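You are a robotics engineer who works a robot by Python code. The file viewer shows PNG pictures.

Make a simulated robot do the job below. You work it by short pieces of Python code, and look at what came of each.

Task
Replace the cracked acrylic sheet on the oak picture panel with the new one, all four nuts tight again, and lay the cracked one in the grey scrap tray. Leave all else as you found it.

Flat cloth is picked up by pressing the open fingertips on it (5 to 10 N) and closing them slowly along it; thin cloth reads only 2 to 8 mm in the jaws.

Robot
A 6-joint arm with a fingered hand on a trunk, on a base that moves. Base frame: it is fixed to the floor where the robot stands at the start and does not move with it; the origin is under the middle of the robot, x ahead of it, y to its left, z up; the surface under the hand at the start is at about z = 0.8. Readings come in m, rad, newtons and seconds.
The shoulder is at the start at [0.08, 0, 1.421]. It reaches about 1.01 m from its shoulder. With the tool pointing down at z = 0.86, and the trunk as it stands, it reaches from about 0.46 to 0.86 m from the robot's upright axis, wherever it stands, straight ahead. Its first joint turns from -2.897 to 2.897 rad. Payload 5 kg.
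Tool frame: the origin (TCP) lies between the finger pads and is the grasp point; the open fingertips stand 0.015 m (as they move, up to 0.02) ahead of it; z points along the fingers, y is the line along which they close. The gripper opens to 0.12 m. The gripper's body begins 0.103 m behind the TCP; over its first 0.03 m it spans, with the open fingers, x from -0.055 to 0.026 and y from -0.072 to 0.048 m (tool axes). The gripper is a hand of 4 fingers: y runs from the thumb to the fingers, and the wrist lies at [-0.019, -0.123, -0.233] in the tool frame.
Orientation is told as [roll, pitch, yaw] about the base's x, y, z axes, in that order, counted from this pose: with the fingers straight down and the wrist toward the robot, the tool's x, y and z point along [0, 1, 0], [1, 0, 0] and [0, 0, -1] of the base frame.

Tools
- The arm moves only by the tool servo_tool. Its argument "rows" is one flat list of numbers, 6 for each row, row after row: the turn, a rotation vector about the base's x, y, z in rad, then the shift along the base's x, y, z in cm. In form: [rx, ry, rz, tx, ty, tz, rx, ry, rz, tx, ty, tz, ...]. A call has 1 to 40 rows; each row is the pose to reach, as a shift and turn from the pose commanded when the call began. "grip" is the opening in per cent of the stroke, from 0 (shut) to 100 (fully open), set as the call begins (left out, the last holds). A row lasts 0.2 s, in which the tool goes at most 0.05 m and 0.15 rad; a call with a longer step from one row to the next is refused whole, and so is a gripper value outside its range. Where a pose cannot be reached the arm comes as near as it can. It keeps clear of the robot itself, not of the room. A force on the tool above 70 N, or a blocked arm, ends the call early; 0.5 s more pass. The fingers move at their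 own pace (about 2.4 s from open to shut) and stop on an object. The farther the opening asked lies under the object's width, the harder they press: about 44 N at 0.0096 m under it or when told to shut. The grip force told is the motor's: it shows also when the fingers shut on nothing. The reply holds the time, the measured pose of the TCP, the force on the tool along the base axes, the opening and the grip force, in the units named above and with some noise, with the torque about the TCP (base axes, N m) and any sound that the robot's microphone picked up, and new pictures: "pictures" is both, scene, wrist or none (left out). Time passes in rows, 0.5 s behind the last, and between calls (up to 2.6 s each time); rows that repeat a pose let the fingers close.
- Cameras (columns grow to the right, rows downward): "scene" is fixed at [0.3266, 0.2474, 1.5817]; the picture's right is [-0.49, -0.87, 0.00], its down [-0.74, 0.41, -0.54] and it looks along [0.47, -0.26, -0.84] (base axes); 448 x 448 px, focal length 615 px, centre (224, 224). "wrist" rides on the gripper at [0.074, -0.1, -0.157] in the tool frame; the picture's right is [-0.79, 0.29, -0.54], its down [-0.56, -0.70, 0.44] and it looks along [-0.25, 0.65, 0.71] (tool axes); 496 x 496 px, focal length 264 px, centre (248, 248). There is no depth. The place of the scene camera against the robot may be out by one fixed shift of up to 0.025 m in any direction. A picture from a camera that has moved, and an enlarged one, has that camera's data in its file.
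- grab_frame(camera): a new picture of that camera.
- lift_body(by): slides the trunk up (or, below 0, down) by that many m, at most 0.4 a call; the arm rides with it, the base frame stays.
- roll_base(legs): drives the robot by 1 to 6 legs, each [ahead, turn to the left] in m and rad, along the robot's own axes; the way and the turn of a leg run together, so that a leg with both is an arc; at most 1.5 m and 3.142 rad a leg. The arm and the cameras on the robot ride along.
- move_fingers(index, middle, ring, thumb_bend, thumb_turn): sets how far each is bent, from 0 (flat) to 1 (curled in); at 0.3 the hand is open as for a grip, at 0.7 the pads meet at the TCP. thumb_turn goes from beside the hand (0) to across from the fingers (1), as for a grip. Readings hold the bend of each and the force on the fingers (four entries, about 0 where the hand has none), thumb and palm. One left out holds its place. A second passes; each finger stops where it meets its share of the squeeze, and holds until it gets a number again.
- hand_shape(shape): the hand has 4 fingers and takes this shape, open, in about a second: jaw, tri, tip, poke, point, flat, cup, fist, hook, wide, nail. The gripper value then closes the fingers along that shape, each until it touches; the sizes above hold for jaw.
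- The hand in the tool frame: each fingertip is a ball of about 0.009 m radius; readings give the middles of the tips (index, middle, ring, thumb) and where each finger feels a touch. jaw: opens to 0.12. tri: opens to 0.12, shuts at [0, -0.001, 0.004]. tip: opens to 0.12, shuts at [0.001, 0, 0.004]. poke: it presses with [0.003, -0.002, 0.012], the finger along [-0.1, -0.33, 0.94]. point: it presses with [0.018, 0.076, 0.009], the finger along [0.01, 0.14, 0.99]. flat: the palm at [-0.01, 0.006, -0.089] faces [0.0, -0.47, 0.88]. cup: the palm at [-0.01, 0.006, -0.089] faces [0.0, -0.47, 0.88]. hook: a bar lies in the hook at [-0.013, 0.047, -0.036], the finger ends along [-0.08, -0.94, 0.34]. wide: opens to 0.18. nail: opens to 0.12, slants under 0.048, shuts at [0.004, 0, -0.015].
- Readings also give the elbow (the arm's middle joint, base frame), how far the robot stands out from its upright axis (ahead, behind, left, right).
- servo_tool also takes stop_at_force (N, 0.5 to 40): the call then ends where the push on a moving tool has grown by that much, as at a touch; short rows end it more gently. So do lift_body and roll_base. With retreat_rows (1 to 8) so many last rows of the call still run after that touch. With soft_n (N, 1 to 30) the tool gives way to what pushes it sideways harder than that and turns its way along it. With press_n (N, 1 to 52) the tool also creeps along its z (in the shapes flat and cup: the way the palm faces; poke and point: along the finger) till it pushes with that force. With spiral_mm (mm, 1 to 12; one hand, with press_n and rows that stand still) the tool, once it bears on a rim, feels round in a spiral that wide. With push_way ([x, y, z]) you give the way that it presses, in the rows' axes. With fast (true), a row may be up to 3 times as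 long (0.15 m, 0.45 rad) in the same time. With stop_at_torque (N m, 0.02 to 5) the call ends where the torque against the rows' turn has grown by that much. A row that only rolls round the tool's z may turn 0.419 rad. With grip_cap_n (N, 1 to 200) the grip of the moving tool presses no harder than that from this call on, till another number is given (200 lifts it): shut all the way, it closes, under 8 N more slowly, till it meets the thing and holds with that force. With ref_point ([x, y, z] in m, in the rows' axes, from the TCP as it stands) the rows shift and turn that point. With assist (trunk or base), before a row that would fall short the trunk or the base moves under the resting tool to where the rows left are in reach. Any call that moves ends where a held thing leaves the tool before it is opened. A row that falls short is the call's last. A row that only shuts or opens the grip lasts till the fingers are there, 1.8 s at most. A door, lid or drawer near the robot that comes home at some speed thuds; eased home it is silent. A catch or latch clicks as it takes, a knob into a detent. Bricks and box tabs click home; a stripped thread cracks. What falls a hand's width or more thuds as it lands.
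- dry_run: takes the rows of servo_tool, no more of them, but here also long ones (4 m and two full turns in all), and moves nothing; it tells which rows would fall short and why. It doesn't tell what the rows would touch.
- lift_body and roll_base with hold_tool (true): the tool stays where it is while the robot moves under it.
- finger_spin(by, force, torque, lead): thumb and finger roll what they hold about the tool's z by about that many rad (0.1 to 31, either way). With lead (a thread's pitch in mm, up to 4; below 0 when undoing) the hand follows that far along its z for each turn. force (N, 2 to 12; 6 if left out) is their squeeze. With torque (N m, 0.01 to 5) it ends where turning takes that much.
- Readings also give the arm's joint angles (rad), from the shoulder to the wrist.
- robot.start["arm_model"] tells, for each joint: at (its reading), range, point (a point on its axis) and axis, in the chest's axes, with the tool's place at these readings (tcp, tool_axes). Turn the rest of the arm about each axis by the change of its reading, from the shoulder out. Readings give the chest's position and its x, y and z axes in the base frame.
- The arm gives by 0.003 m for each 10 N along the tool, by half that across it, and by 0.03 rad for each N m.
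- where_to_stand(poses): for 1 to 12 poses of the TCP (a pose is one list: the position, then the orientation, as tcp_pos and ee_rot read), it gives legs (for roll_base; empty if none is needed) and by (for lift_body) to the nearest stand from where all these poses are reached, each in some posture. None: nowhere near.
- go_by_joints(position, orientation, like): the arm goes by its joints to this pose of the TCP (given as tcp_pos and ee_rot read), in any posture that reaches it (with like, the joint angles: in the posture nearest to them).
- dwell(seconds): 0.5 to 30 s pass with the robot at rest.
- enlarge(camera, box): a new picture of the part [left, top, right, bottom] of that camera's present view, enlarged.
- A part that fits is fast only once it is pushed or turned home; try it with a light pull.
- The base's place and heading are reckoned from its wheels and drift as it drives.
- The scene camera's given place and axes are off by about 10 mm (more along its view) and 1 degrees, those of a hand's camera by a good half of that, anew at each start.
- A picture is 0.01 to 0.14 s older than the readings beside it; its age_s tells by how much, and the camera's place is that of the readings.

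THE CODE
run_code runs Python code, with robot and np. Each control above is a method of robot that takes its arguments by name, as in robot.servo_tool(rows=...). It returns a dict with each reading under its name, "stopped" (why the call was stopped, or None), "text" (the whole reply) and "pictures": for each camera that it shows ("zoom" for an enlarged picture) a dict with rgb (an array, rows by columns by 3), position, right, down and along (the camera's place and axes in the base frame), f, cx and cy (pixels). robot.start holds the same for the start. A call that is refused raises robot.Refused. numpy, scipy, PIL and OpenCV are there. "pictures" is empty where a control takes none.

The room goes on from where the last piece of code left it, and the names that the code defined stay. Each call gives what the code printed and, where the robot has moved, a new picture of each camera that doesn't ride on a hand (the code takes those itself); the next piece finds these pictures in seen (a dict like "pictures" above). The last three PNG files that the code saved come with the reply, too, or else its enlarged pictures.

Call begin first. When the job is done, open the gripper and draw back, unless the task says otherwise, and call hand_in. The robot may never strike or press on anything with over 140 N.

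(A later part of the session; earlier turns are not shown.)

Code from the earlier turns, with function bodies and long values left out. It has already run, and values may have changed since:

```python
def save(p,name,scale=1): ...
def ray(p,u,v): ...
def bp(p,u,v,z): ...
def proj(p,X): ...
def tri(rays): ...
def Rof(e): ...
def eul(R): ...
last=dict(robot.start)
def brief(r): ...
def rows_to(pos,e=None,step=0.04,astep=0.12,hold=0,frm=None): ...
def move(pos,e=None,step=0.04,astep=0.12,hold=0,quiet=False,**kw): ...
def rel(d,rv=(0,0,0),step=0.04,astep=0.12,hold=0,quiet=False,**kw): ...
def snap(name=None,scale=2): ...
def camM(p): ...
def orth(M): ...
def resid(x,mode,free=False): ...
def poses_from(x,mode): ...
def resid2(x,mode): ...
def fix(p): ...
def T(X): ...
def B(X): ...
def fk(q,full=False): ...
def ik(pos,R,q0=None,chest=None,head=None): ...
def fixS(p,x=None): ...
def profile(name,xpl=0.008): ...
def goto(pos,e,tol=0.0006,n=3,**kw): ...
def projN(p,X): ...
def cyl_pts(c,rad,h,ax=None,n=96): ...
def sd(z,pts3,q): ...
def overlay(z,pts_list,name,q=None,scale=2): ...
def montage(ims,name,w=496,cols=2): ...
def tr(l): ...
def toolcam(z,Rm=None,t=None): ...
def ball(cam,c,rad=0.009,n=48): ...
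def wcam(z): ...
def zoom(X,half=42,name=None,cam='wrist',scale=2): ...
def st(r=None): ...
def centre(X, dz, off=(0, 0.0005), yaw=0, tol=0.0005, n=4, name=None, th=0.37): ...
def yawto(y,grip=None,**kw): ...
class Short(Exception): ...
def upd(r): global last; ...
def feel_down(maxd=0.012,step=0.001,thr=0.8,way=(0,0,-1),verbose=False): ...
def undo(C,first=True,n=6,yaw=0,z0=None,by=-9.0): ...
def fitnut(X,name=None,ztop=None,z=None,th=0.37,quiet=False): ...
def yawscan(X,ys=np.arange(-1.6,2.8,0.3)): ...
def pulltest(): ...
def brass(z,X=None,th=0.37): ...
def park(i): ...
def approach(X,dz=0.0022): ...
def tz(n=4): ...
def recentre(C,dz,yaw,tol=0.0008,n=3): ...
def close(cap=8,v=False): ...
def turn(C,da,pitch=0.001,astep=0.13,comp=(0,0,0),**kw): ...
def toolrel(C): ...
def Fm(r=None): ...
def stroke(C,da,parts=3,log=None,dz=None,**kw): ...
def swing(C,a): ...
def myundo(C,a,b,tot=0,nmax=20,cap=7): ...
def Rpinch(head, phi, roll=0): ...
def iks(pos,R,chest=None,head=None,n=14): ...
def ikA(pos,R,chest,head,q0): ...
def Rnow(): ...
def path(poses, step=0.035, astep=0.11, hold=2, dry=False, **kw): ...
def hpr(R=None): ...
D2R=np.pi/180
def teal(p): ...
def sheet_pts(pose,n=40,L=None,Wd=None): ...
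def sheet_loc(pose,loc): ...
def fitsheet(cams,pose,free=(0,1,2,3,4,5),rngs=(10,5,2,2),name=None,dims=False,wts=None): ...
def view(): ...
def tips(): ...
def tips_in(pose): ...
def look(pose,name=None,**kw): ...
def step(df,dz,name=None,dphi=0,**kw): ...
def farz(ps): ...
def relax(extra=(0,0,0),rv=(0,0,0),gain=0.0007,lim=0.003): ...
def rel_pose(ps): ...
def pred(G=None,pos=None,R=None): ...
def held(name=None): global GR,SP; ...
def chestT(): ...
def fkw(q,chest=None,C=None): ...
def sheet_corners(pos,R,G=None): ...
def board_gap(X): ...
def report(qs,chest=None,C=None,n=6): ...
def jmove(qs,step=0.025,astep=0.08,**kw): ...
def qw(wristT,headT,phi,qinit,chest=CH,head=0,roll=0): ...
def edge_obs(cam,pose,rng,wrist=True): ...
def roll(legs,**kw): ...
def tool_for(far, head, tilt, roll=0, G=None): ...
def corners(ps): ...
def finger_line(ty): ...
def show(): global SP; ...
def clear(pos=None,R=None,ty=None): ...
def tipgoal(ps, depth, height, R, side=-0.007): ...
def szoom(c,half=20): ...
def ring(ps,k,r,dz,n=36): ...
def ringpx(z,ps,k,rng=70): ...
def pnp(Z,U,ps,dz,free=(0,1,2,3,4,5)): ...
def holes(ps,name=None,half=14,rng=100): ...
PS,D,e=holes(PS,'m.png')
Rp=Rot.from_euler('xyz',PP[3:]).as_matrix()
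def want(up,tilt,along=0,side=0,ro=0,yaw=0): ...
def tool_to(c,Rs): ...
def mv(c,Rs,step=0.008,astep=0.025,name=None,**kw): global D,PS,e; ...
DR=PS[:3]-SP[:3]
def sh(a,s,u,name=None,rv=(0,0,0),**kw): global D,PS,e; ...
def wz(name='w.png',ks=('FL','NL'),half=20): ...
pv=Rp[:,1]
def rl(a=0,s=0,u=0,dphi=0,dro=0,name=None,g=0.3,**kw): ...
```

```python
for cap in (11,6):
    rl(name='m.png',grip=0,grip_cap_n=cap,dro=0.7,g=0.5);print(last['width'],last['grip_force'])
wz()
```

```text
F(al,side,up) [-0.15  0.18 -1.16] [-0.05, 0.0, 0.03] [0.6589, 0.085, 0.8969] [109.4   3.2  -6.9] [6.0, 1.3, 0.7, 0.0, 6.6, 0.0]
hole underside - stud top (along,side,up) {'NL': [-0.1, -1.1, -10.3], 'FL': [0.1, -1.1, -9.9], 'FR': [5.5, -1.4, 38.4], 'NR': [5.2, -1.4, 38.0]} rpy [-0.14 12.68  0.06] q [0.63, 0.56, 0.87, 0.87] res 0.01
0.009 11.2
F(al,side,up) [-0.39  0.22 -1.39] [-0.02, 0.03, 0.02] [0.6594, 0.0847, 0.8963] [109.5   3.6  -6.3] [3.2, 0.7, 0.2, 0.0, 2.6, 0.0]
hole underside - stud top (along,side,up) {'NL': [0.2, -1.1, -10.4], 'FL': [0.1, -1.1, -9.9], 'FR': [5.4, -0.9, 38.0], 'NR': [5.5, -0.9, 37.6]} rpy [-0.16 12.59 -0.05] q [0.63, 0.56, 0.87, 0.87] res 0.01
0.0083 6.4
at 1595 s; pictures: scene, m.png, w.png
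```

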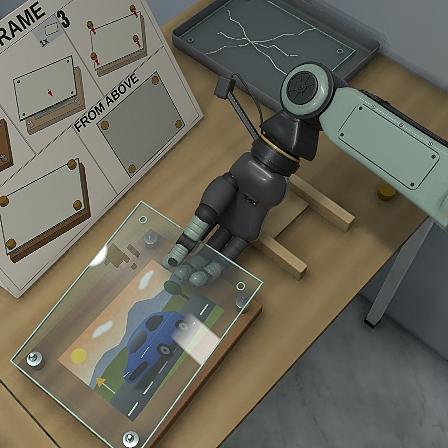

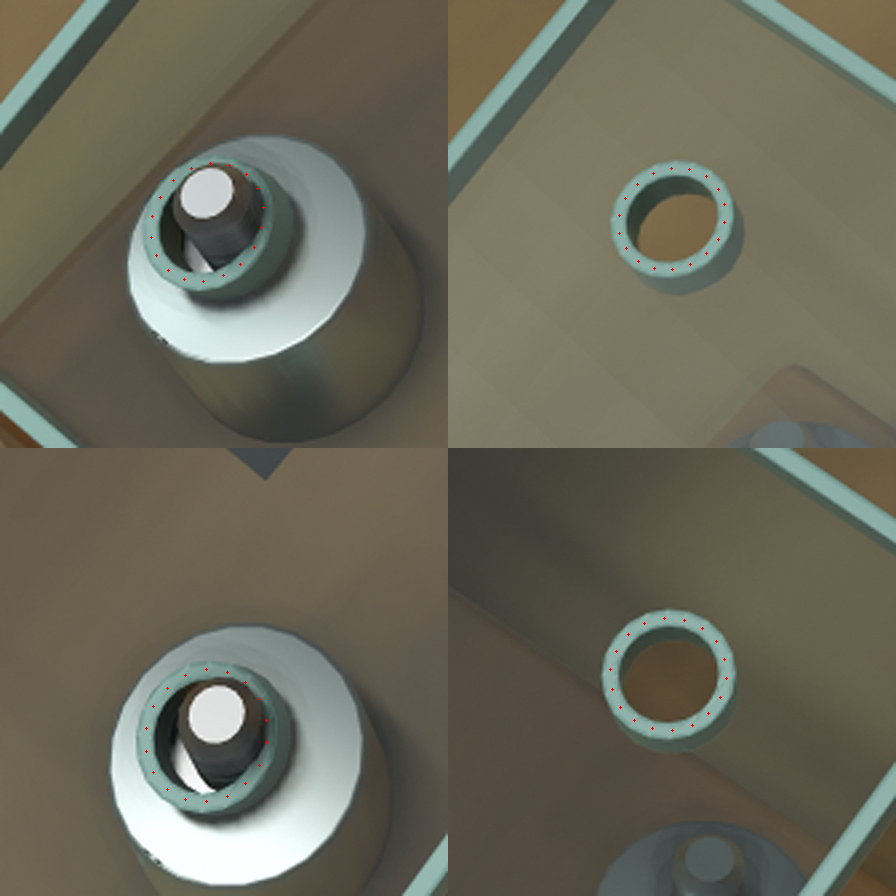

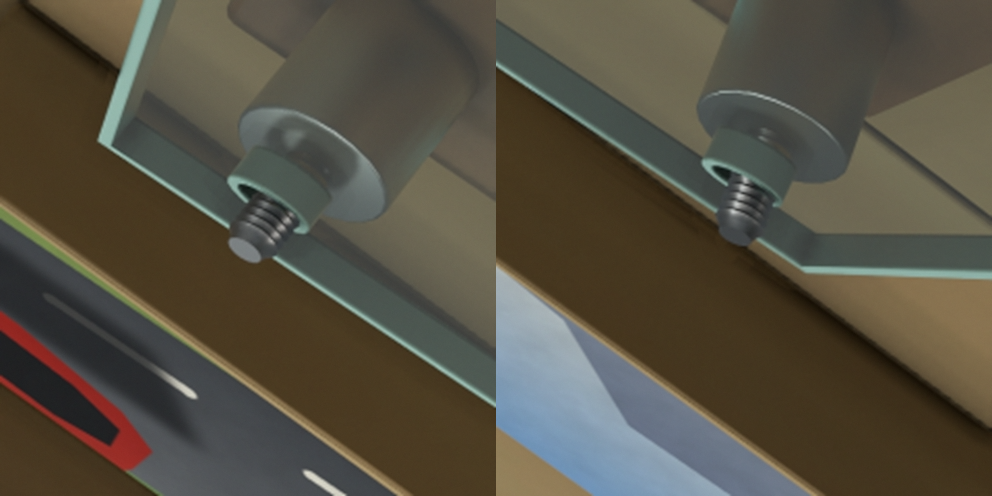

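```python
def tp(): 
    ps=PS.copy();ps[:3]-=DR;print('   tips',tips_in(ps).tolist(),'q',last['joint angles'])
sh(0,0.5,0,dphi if False else None,rv=pv*2*D2R+Rp[:,0]*2*D2R,grip=14);tp()
for i in range(2):
    sh(-2.5,0,-2.5,'m.png',rv=pv*3*D2R+Rp[:,0]*0.7*D2R);tp()
save(view(),'h.png',2)
```

```text
F(al,side,up) [-0.47  0.19 -1.01] [0.03, -0.03, 0.0] [0.6589, 0.0841, 0.8965] [109.7   5.4  -4.3] [0.5, 0.5, 0.5, 0.0, 0.0, 0.1]
hole underside - stud top (along,side,up) {'NL': [0.3, -1.1, -10.6], 'FL': [0.2, -1.1, -10.1], 'FR': [4.6, -0.8, 33.9], 'NR': [4.7, -0.8, 33.4]} rpy [-0.18 11.53 -0.06] q [0.62, 0.54, 0.87, 0.87] res 0.01
   tips [[45.4, -17.1, -12.9], [46.9, 5.0, -13.5], [45.5, 25.7, -12.9], [41.5, -6.5, 16.2]] q [-0.604, 0.581, 0.0, 0.883, 0.826, -1.583, 1.314]
F(al,side,up) [ 0.72  0.05 -1.26] [0.02, -0.01, -0.05] [0.6594, 0.0826, 0.895] [109.8   8.6  -3.8] [0.2, 0.3, 0.9, 0.0, 0.0, 0.0]
hole underside - stud top (along,side,up) {'NL': [-0.6, -0.7, -10.4], 'FL': [-0.7, -0.7, -9.9], 'FR': [3.2, -0.5, 31.6], 'NR': [3.3, -0.5, 31.2]} rpy [-0.17 10.88 -0.07] q [0.72, 0.69, 0.86, 0.87] res 0.01
   tips [[43.9, -17.9, -12.3], [45.6, 4.3, -12.2], [42.7, 25.4, -11.6], [41.9, -6.9, 16.5]] q [-0.614, 0.576, 0.0, 0.923, 0.771, -1.595, 1.347]
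F(al,side,up) [ 0.25 -0.2  -1.26] [-0.01, 0.03, 0.04] [0.6604, 0.0784, 0.8924] [109.9  11.4  -3.3] [0.8, 0.5, 0.0, 0.0, 0.1, 0.0]
hole underside - stud top (along,side,up) {'NL': [-0.4, -0.6, -10.5], 'FL': [-0.6, -0.6, -10.0], 'FR': [3.3, -0.2, 31.3], 'NR': [3.5, -0.2, 30.8]} rpy [-0.18 10.83 -0.11] q [0.71, 0.65, 0.86, 0.87] res 0.01
   tips [[40.3, -16.7, -11.8], [40.7, 5.6, -13.9], [37.2, 27.2, -13.3], [38.4, -6.5, 13.3]] q [-0.623, 0.571, 0.0, 0.956, 0.723, -1.607, 1.377]
at 1601 s; pictures: scene, m.png, h.png
```

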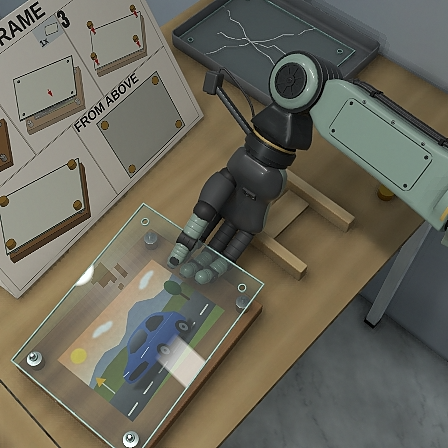

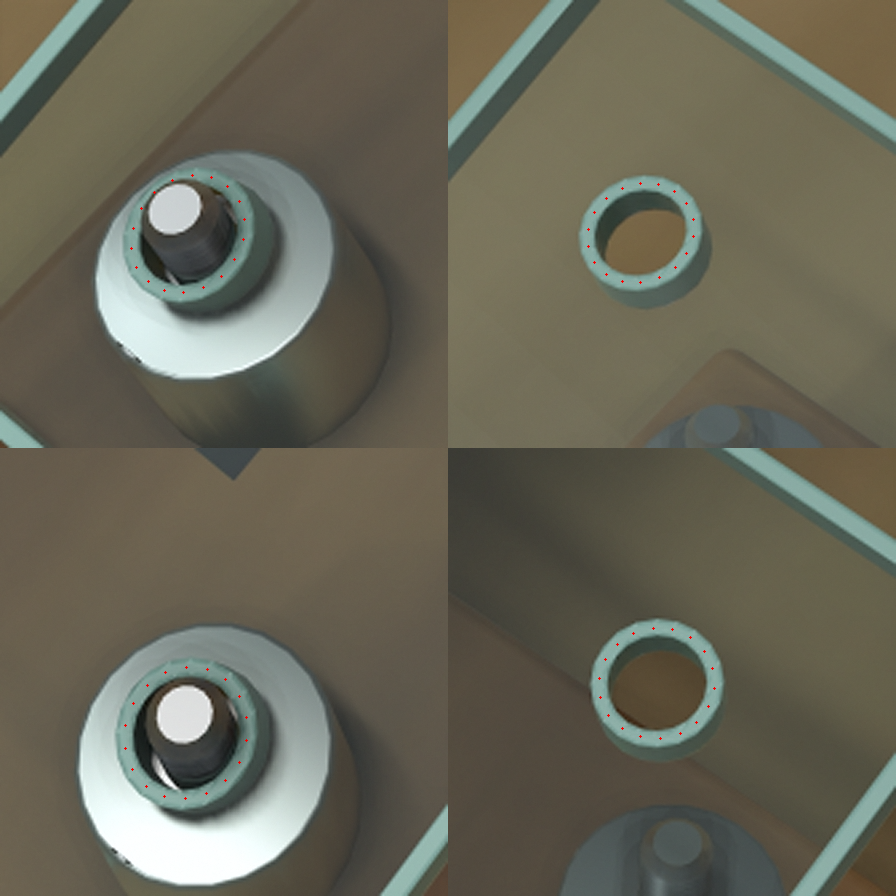

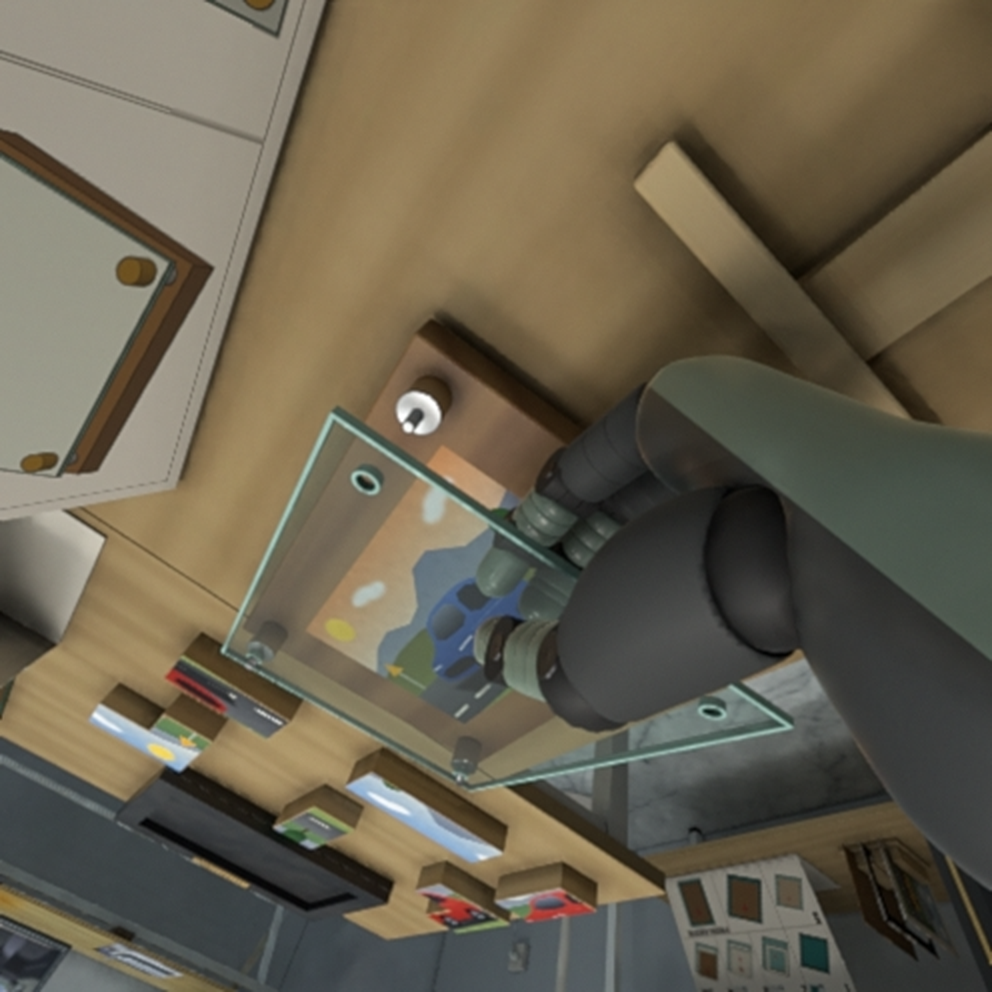

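```python
for i in range(4):
    sh(-2,0,-5,'m.png',rv=pv*3*D2R);tp()
    f=Fm()@Rp
    if f[2]>0.3 or abs(f[0])>2.5: break
save(view(),'h.png',2)
```

```text
F(al,side,up) [ 0.27 -0.11 -1.33] [0.02, 0.04, 0.02] [0.6625, 0.0772, 0.8863] [109.9  14.8  -3.4] [1.4, 0.0, 0.1, 0.0, 0.1, 0.0]
hole underside - stud top (along,side,up) {'NL': [-0.5, -0.7, -10.6], 'FL': [-0.7, -0.7, -10.1], 'FR': [2.2, -0.3, 25.9], 'NR': [2.4, -0.3, 25.4]} rpy [-0.17  9.43 -0.11] q [0.73, 0.69, 0.86, 0.87] res 0.01
   tips [[38.4, -17.5, -12.1], [38.3, 4.9, -14.5], [36.1, 26.9, -15.7], [38.6, -7.9, 11.9]] q [-0.637, 0.565, 0.0, 0.984, 0.665, -1.607, 1.396]
F(al,side,up) [-0.41  0.16 -1.18] [0.01, 0.01, 0.02] [0.662, 0.0756, 0.8824] [109.9  17.4  -3.8] [1.4, 0.1, 0.0, 0.1, 0.1, 0.0]
hole underside - stud top (along,side,up) {'NL': [-0.9, -0.7, -10.8], 'FL': [-0.7, -0.7, -10.4], 'FR': [1.4, -0.9, 20.0], 'NR': [1.2, -0.9, 19.6]} rpy [-0.14  7.93  0.06] q [0.71, 0.67, 0.86, 0.86] res 0.01
   tips [[35.8, -16.4, -11.5], [36.7, 6.5, -13.2], [34.4, 28.5, -14.3], [38.7, -6.2, 13.2]] q [-0.648, 0.557, 0.0, 1.007, 0.625, -1.604, 1.405]
F(al,side,up) [ 0.16 -0.19 -1.51] [0.02, -0.01, 0.01] [0.6616, 0.0735, 0.877] [110.4  20.7  -3.6] [1.3, 0.0, 0.0, 0.1, 0.0, 0.0]
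hole underside - stud top (along,side,up) {'NL': [-0.7, -0.6, -11.0], 'FL': [-1.0, -0.6, -10.5], 'FR': [0.5, -0.2, 15.0], 'NR': [0.7, -0.2, 14.5]} rpy [-0.16  6.66 -0.12] q [0.7, 0.68, 0.86, 0.86] res 0.01
   tips [[33.8, -15.8, -12.4], [34.3, 7.1, -14.1], [31.7, 29.1, -14.8], [38.5, -5.7, 12.0]] q [-0.661, 0.555, 0.0, 1.026, 0.567, -1.609, 1.421]
F(al,side,up) [ 0.5   0.52 -1.52] [0.03, 0.0, 0.06] [0.6633, 0.0716, 0.8711] [110.3  23.3  -3.9] [1.3, 0.0, 0.0, 0.0, 0.1, 0.0]
hole underside - stud top (along,side,up) {'NL': [-0.9, -0.7, -11.1], 'FL': [-1.0, -0.7, -10.8], 'FR': [-0.1, -0.4, 9.2], 'NR': [0.0, -0.4, 8.8]} rpy [-0.14  5.21 -0.06] q [0.29, 0.65, 0.86, 0.86] res 0.01
   tips [[32.3, -16.7, -13.4], [31.3, 6.4, -14.8], [28.7, 28.4, -15.4], [37.5, -6.3, 11.0]] q [-0.674, 0.548, 0.0, 1.047, 0.522, -1.606, 1.429]
at 1609 s; pictures: scene, m.png, h.png
```

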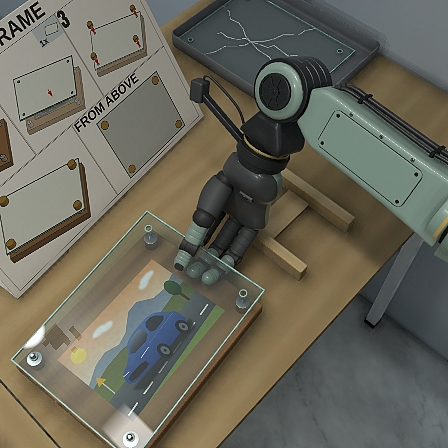

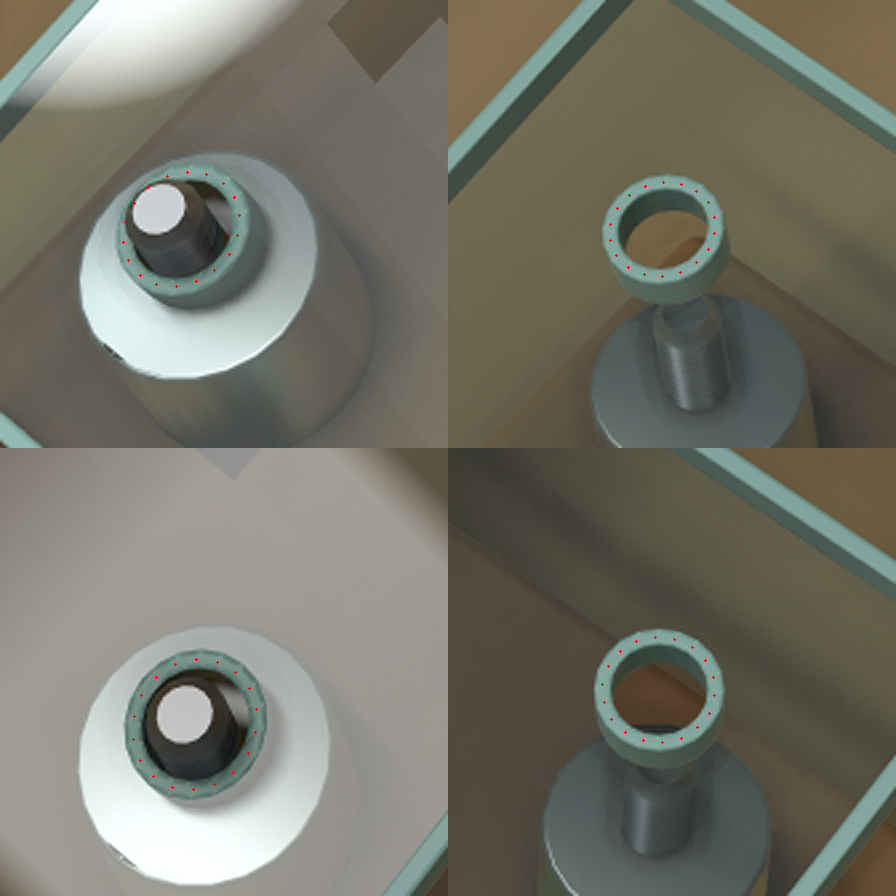

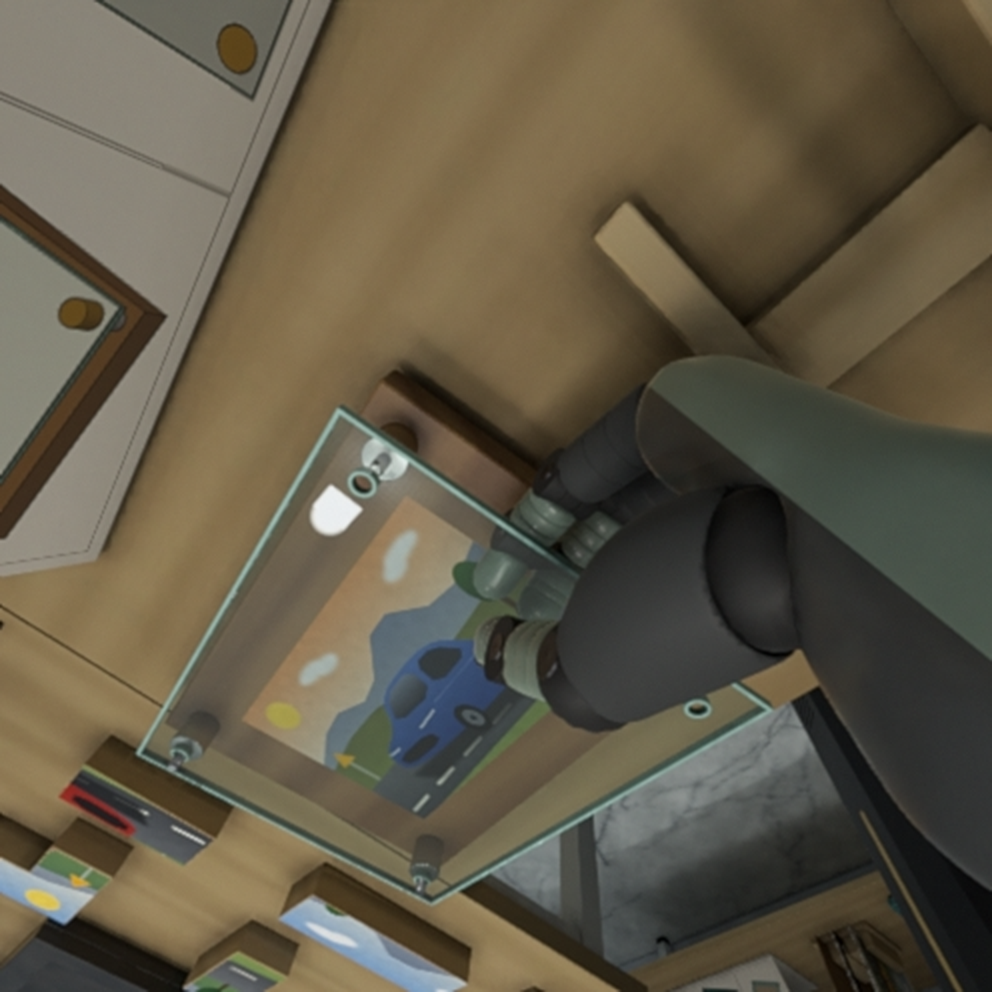

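```python
sh(-2,0,-2,'m.png',rv=pv*1*D2R+Rp[:,0]*1.5*D2R,grip=18);tp()
for i in range(3):
    sh(-2.5,0,-3,'m.png',rv=pv*1*D2R);tp()
    f=Fm()@Rp
    if f[2]>0.3 or abs(f[0])>2.5: break
save(view(),'h.png',2)
```

```text
F(al,side,up) [-0.1  -0.08 -1.43] [0.0, 0.01, 0.02] [0.6632, 0.0703, 0.8704] [110.7  24.5  -2.8] [0.3, 0.4, 0.6, 0.0, 0.0, 0.1]
hole underside - stud top (along,side,up) {'NL': [-0.6, -0.6, -11.3], 'FL': [-1.0, -0.6, -10.9], 'FR': [-0.5, -0.1, 4.0], 'NR': [-0.1, -0.1, 3.6]} rpy [-0.15  3.9  -0.13] q [0.44, 0.43, 0.85, 0.86] res 0.02
   tips [[27.9, -15.6, -12.0], [29.7, 7.2, -12.8], [25.3, 28.3, -12.0], [42.0, -6.8, 26.6]] q [-0.679, 0.559, 0.0, 1.035, 0.497, -1.616, 1.442]
F(al,side,up) [ 0.29 -0.17 -1.19] [0.04, 0.01, -0.01] [0.6655, 0.0677, 0.8667] [111.   25.5  -2.4] [0.1, 0.6, 0.7, 0.0, 0.0, 0.0]
hole underside - stud top (along,side,up) {'NL': [-0.9, -0.6, -11.5], 'FL': [-1.0, -0.6, -11.1], 'FR': [-0.7, -0.5, 0.5], 'NR': [-0.6, -0.5, 0.2]} rpy [-0.14  3.05 -0.03] q [0.65, 0.61, 0.85, 0.85] res 0.01
   tips [[24.5, -16.2, -12.5], [26.2, 5.3, -13.1], [21.9, 27.7, -12.2], [39.8, -7.6, 25.7]] q [-0.681, 0.565, 0.0, 1.023, 0.48, -1.614, 1.442]
F(al,side,up) [-0.13 -0.39  0.92] [-0.07, 0.0, 0.02] [0.6642, 0.0654, 0.8638] [110.6  26.7  -2.8] [0.5, 3.0, 0.0, 0.0, 0.0, 0.1]
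hole underside - stud top (along,side,up) {'NL': [-0.9, -0.6, -11.6], 'FL': [-1.0, -0.6, -11.2], 'FR': [-0.8, -0.5, -1.0], 'NR': [-0.7, -0.5, -1.4]} rpy [-0.14  2.66 -0.04] q [0.65, 0.6, 0.85, 0.85] res 0.01
   tips [[22.7, -14.3, -13.3], [23.9, 8.1, -14.0], [20.1, 30.1, -15.4], [38.9, -5.5, 23.9]] q [-0.684, 0.56, 0.0, 1.033, 0.461, -1.611, 1.443]
at 1614 s; pictures: scene, m.png, h.png
```

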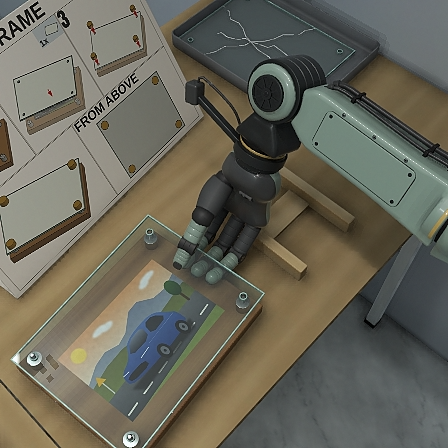

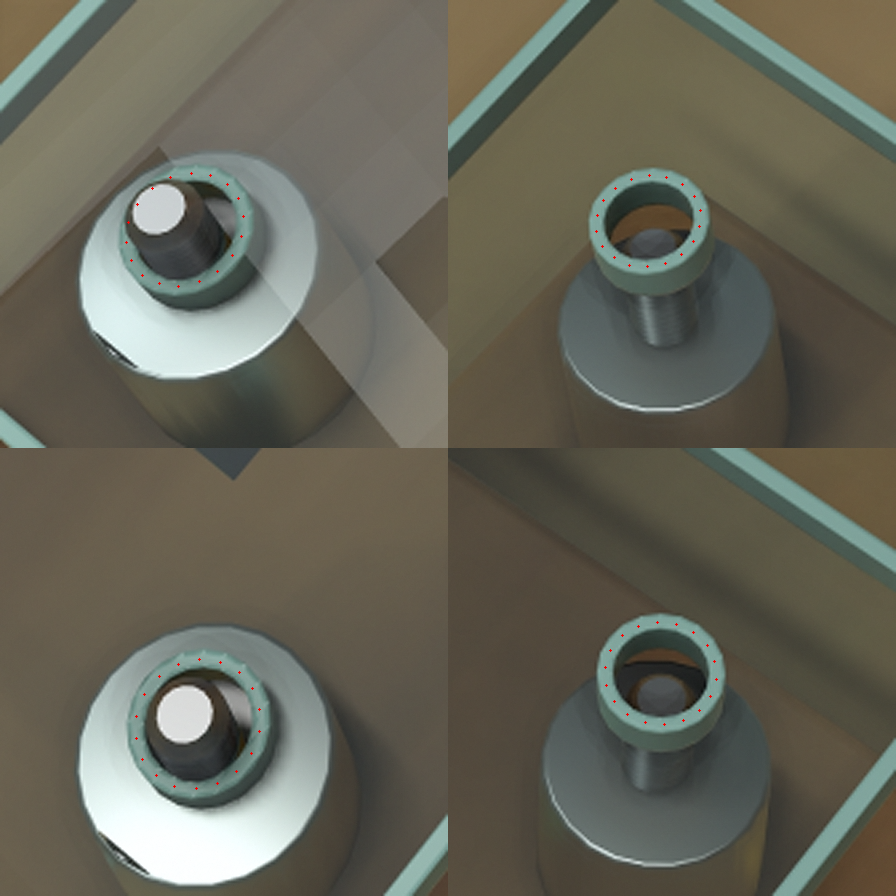

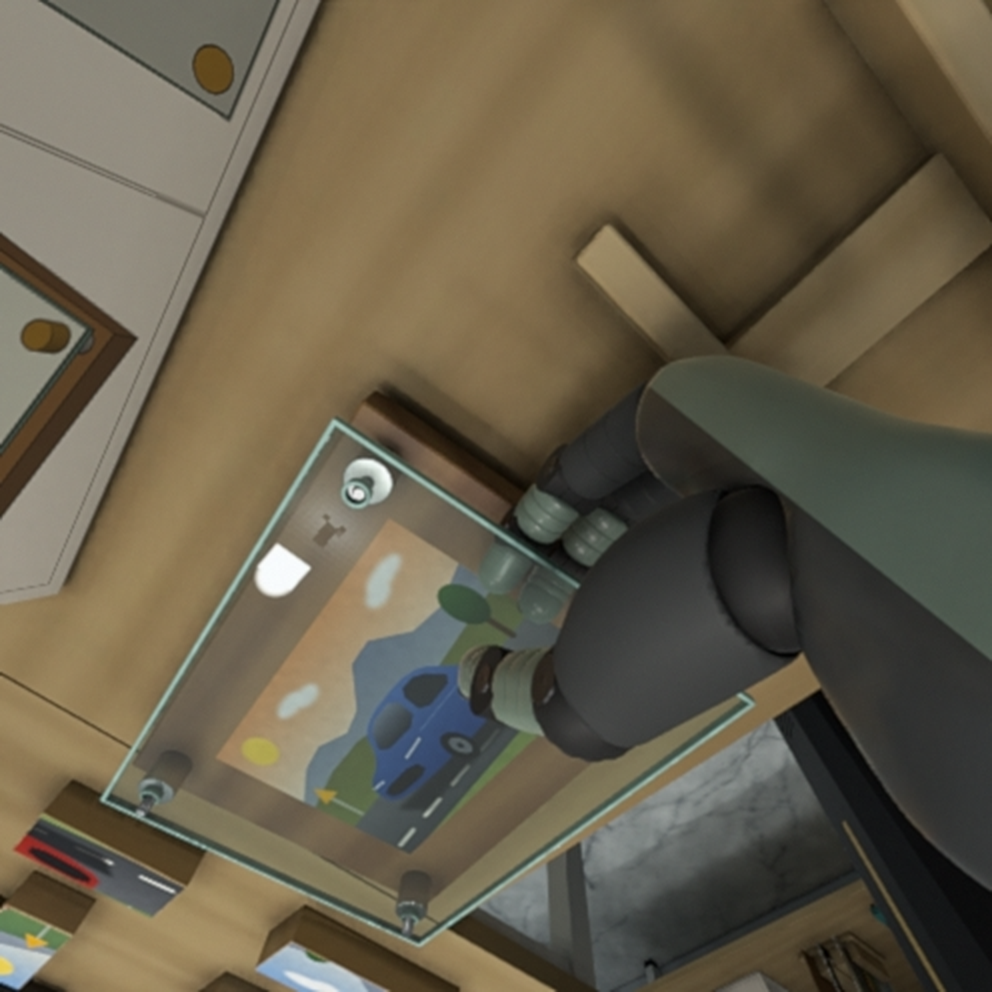

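```python
sh(-4,0,0,'m.png',rv=pv*1*D2R);tp()
for i in range(4):
    f=Fm()@Rp
    if abs(f[0])>2.5: break
    sh(-3,0,-2 if f[2]<-0.3 else 0,'m.png',rv=pv*1*D2R);tp()
save(view(),'h.png',2)
```

```text
F(al,side,up) [0.98 0.55 1.51] [-0.06, 0.05, -0.03] [0.667, 0.0621, 0.8643] [110.8  27.4  -2.6] [0.8, 2.6, 0.2, 0.1, 0.1, 0.1]
hole underside - stud top (along,side,up) {'NL': [-0.9, -0.7, -11.6], 'FL': [-1.0, -0.7, -11.2], 'FR': [-0.8, -0.5, -1.7], 'NR': [-0.7, -0.5, -2.1]} rpy [-0.14  2.48 -0.04] q [0.65, 0.59, 0.85, 0.85] res 0.01
   tips [[18.2, -15.5, -12.3], [19.9, 6.1, -14.0], [16.1, 28.4, -13.8], [35.1, -6.8, 24.7]] q [-0.682, 0.565, 0.0, 1.031, 0.449, -1.614, 1.443]
F(al,side,up) [-0.31 -0.18 -0.28] [0.02, -0.01, 0.02] [0.6681, 0.0601, 0.863] [110.8  28.4  -2.8] [1.1, 0.0, 0.2, 0.1, 0.0, 0.1]
hole underside - stud top (along,side,up) {'NL': [-0.9, -0.7, -11.6], 'FL': [-1.0, -0.7, -11.3], 'FR': [-0.8, -0.5, -2.7], 'NR': [-0.7, -0.5, -3.1]} rpy [-0.13  2.23 -0.04] q [0.65, 0.58, 0.85, 0.85] res 0.01
   tips [[16.8, -15.6, -13.4], [17.2, 5.8, -14.3], [13.5, 28.1, -14.1], [33.3, -6.9, 24.0]] q [-0.684, 0.559, 0.0, 1.047, 0.429, -1.618, 1.445]
F(al,side,up) [ 0.44 -0.12 -1.6 ] [0.0, -0.01, 0.0] [0.6692, 0.0559, 0.8637] [110.5  29.7  -2.7] [1.0, 0.0, 0.1, 0.1, 0.0, 0.1]
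hole underside - stud top (along,side,up) {'NL': [-0.9, -0.7, -11.6], 'FL': [-0.9, -0.7, -11.2], 'FR': [-0.7, -0.7, -2.2], 'NR': [-0.7, -0.7, -2.6]} rpy [-0.14  2.36  0.  ] q [0.64, 0.59, 0.85, 0.86] res 0.01
   tips [[11.9, -14.6, -13.3], [12.5, 6.8, -14.2], [8.9, 29.1, -13.8], [29.2, -6.2, 23.8]] q [-0.686, 0.56, 0.0, 1.056, 0.408, -1.625, 1.452]
F(al,side,up) [ 0.05  0.03 -1.48] [0.04, -0.04, -0.01] [0.6716, 0.0538, 0.862] [110.5  30.5  -2.9] [1.3, 0.1, 0.0, 0.0, 0.0, 0.0]
hole underside - stud top (along,side,up) {'NL': [-0.9, -0.7, -11.7], 'FL': [-1.0, -0.7, -11.3], 'FR': [-0.9, -0.6, -3.5], 'NR': [-0.8, -0.6, -3.9]} rpy [-0.13  2.03 -0.04] q [0.64, 0.58, 0.85, 0.86] res 0.01
   tips [[9.9, -16.7, -12.7], [9.4, 5.2, -14.6], [5.7, 27.5, -14.2], [26.9, -7.6, 23.1]] q [-0.688, 0.559, 0.0, 1.059, 0.393, -1.625, 1.452]
F(al,side,up) [ 0.5  -0.08 -1.12] [0.03, 0.03, 0.01] [0.6716, 0.0495, 0.8601] [110.6  31.7  -2.9] [1.1, 0.0, 0.2, 0.0, 0.0, 0.0]
hole underside - stud top (along,side,up) {'NL': [-0.7, -0.7, -11.8], 'FL': [-1.0, -0.7, -11.4], 'FR': [-0.9, -0.3, -6.2], 'NR': [-0.6, -0.3, -6.6]} rpy [-0.14  1.36 -0.12] q [0.66, 0.55, 0.83, 0.85] res 0.01
   tips [[5.1, -14.8, -12.9], [4.8, 6.6, -13.7], [1.0, 28.8, -13.2], [23.5, -6.2, 23.4]] q [-0.688, 0.555, 0.0, 1.065, 0.375, -1.621, 1.45]
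at 1622 s; pictures: scene, m.png, h.png
```

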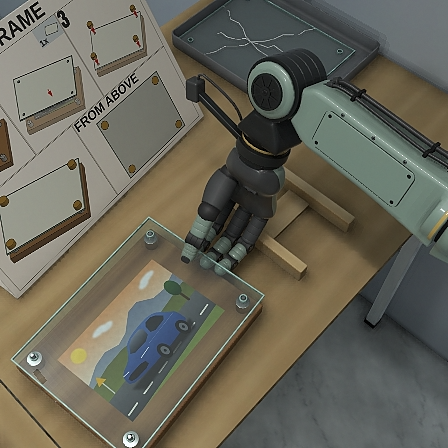

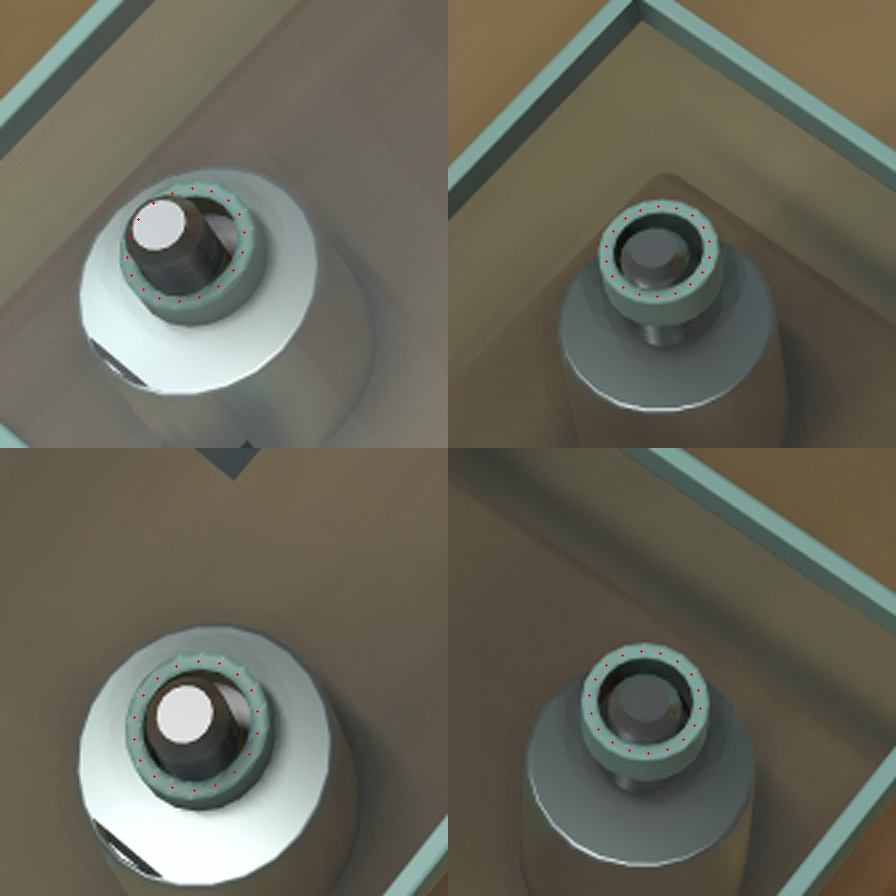

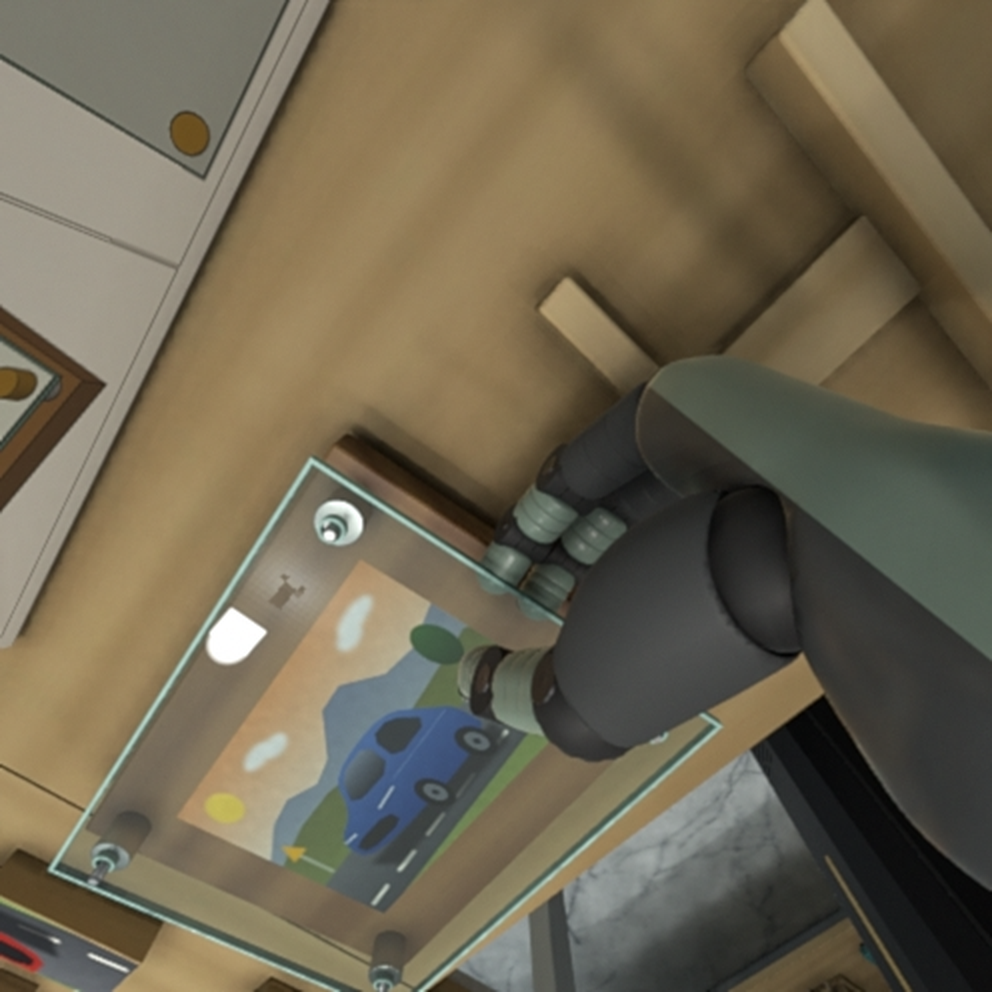

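```python
for i in range(5):
    f=Fm()@Rp
    if abs(f[0])>2.5: break
    sh(-3,0,-1.5 if (f[2]<-0.3 and i<3) else 0,'m.png');tp()
save(view(),'h.png',2)
```

```text
F(al,side,up) [ 0.73  0.06 -1.59] [-0.01, 0.02, 0.0] [0.674, 0.0454, 0.8582] [110.6  31.7  -2.9] [1.0, 0.2, 0.0, 0.1, 0.0, 0.1]
hole underside - stud top (along,side,up) {'NL': [-0.9, -0.8, -11.8], 'FL': [-1.0, -0.7, -11.5], 'FR': [-1.0, -0.6, -7.4], 'NR': [-0.9, -0.6, -7.8]} rpy [-0.13  1.05 -0.04] q [0.64, 0.54, 0.67, 0.67] res 0.0
   tips [[0.5, -15.0, -13.7], [0.1, 6.4, -14.4], [-3.6, 28.6, -13.9], [19.1, -6.5, 22.5]] q [-0.684, 0.559, 0.0, 1.056, 0.375, -1.618, 1.443]
F(al,side,up) [-0.44  0.13 -0.78] [0.01, -0.03, 0.03] [0.6747, 0.0444, 0.8561] [110.6  31.7  -2.9] [0.9, 0.1, 0.1, 0.0, 0.0, 0.0]
hole underside - stud top (along,side,up) {'NL': [-0.9, -0.8, -12.0], 'FL': [-1.0, -0.8, -11.6], 'FR': [-1.0, -0.6, -9.8], 'NR': [-0.9, -0.6, -10.2]} rpy [-0.16  0.47 -0.04] q [0.67, 0.52, 0.36, 0.39] res 0.01
   tips [[-0.8, -15.3, -13.2], [-1.1, 6.1, -13.9], [-4.8, 28.4, -13.4], [18.2, -6.7, 22.8]] q [-0.679, 0.562, 0.0, 1.044, 0.374, -1.613, 1.436]
F(al,side,up) [-0.45  0.07 -0.83] [0.0, 0.01, 0.0] [0.6774, 0.0409, 0.8532] [110.6  31.7  -2.9] [0.2, 0.0, 0.1, 0.0, 0.0, 0.0]
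hole underside - stud top (along,side,up) {'NL': [-0.2, -0.7, -12.2], 'FL': [-0.7, -0.7, -11.7], 'FR': [-0.7, -0.1, -11.9], 'NR': [-0.2, -0.1, -12.4]} rpy [-0.17 -0.07 -0.17] q [0.57, 0.55, 0.23, 0.25] res 0.0
   tips [[-6.6, -17.3, -10.9], [-6.0, 4.4, -14.5], [-9.8, 26.6, -13.9], [13.7, -8.4, 22.1]] q [-0.674, 0.564, 0.0, 1.037, 0.374, -1.609, 1.429]
F(al,side,up) [-0.06  0.26 -0.  ] [-0.01, 0.0, 0.03] [0.6775, 0.0395, 0.855] [110.6  31.7  -3. ] [0.0, 0.0, 0.0, 0.2, 0.0, 0.0]
hole underside - stud top (along,side,up) {'NL': [-0.2, -0.7, -12.2], 'FL': [-0.7, -0.7, -11.7], 'FR': [-0.7, -0.1, -12.0], 'NR': [-0.2, -0.1, -12.5]} rpy [-0.17 -0.07 -0.17] q [0.57, 0.55, 0.23, 0.25] res 0.0
   tips [[-6.6, -16.5, -10.0], [-7.4, 4.9, -12.6], [-11.1, 27.1, -12.1], [12.3, -7.9, 24.0]] q [-0.668, 0.565, 0.0, 1.035, 0.374, -1.611, 1.424]
F(al,side,up) [ 0.16 -0.    0.56] [-0.06, 0.0, -0.02] [0.6785, 0.0363, 0.8552] [110.4  31.7  -3. ] [0.0, 0.7, 0.0, 0.0, 0.0, 0.0]
hole underside - stud top (along,side,up) {'NL': [-0.2, -0.7, -12.2], 'FL': [-0.7, -0.7, -11.7], 'FR': [-0.7, -0.1, -12.0], 'NR': [-0.2, -0.1, -12.4]} rpy [-0.17 -0.07 -0.17] q [0.57, 0.55, 0.23, 0.25] res 0.0
   tips [[-10.0, -16.2, -9.8], [-10.9, 7.7, -12.0], [-14.3, 27.5, -11.9], [9.0, -7.6, 24.1]] q [-0.663, 0.565, 0.0, 1.035, 0.374, -1.613, 1.421]
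at 1629 s; pictures: scene, m.png, h.png
```

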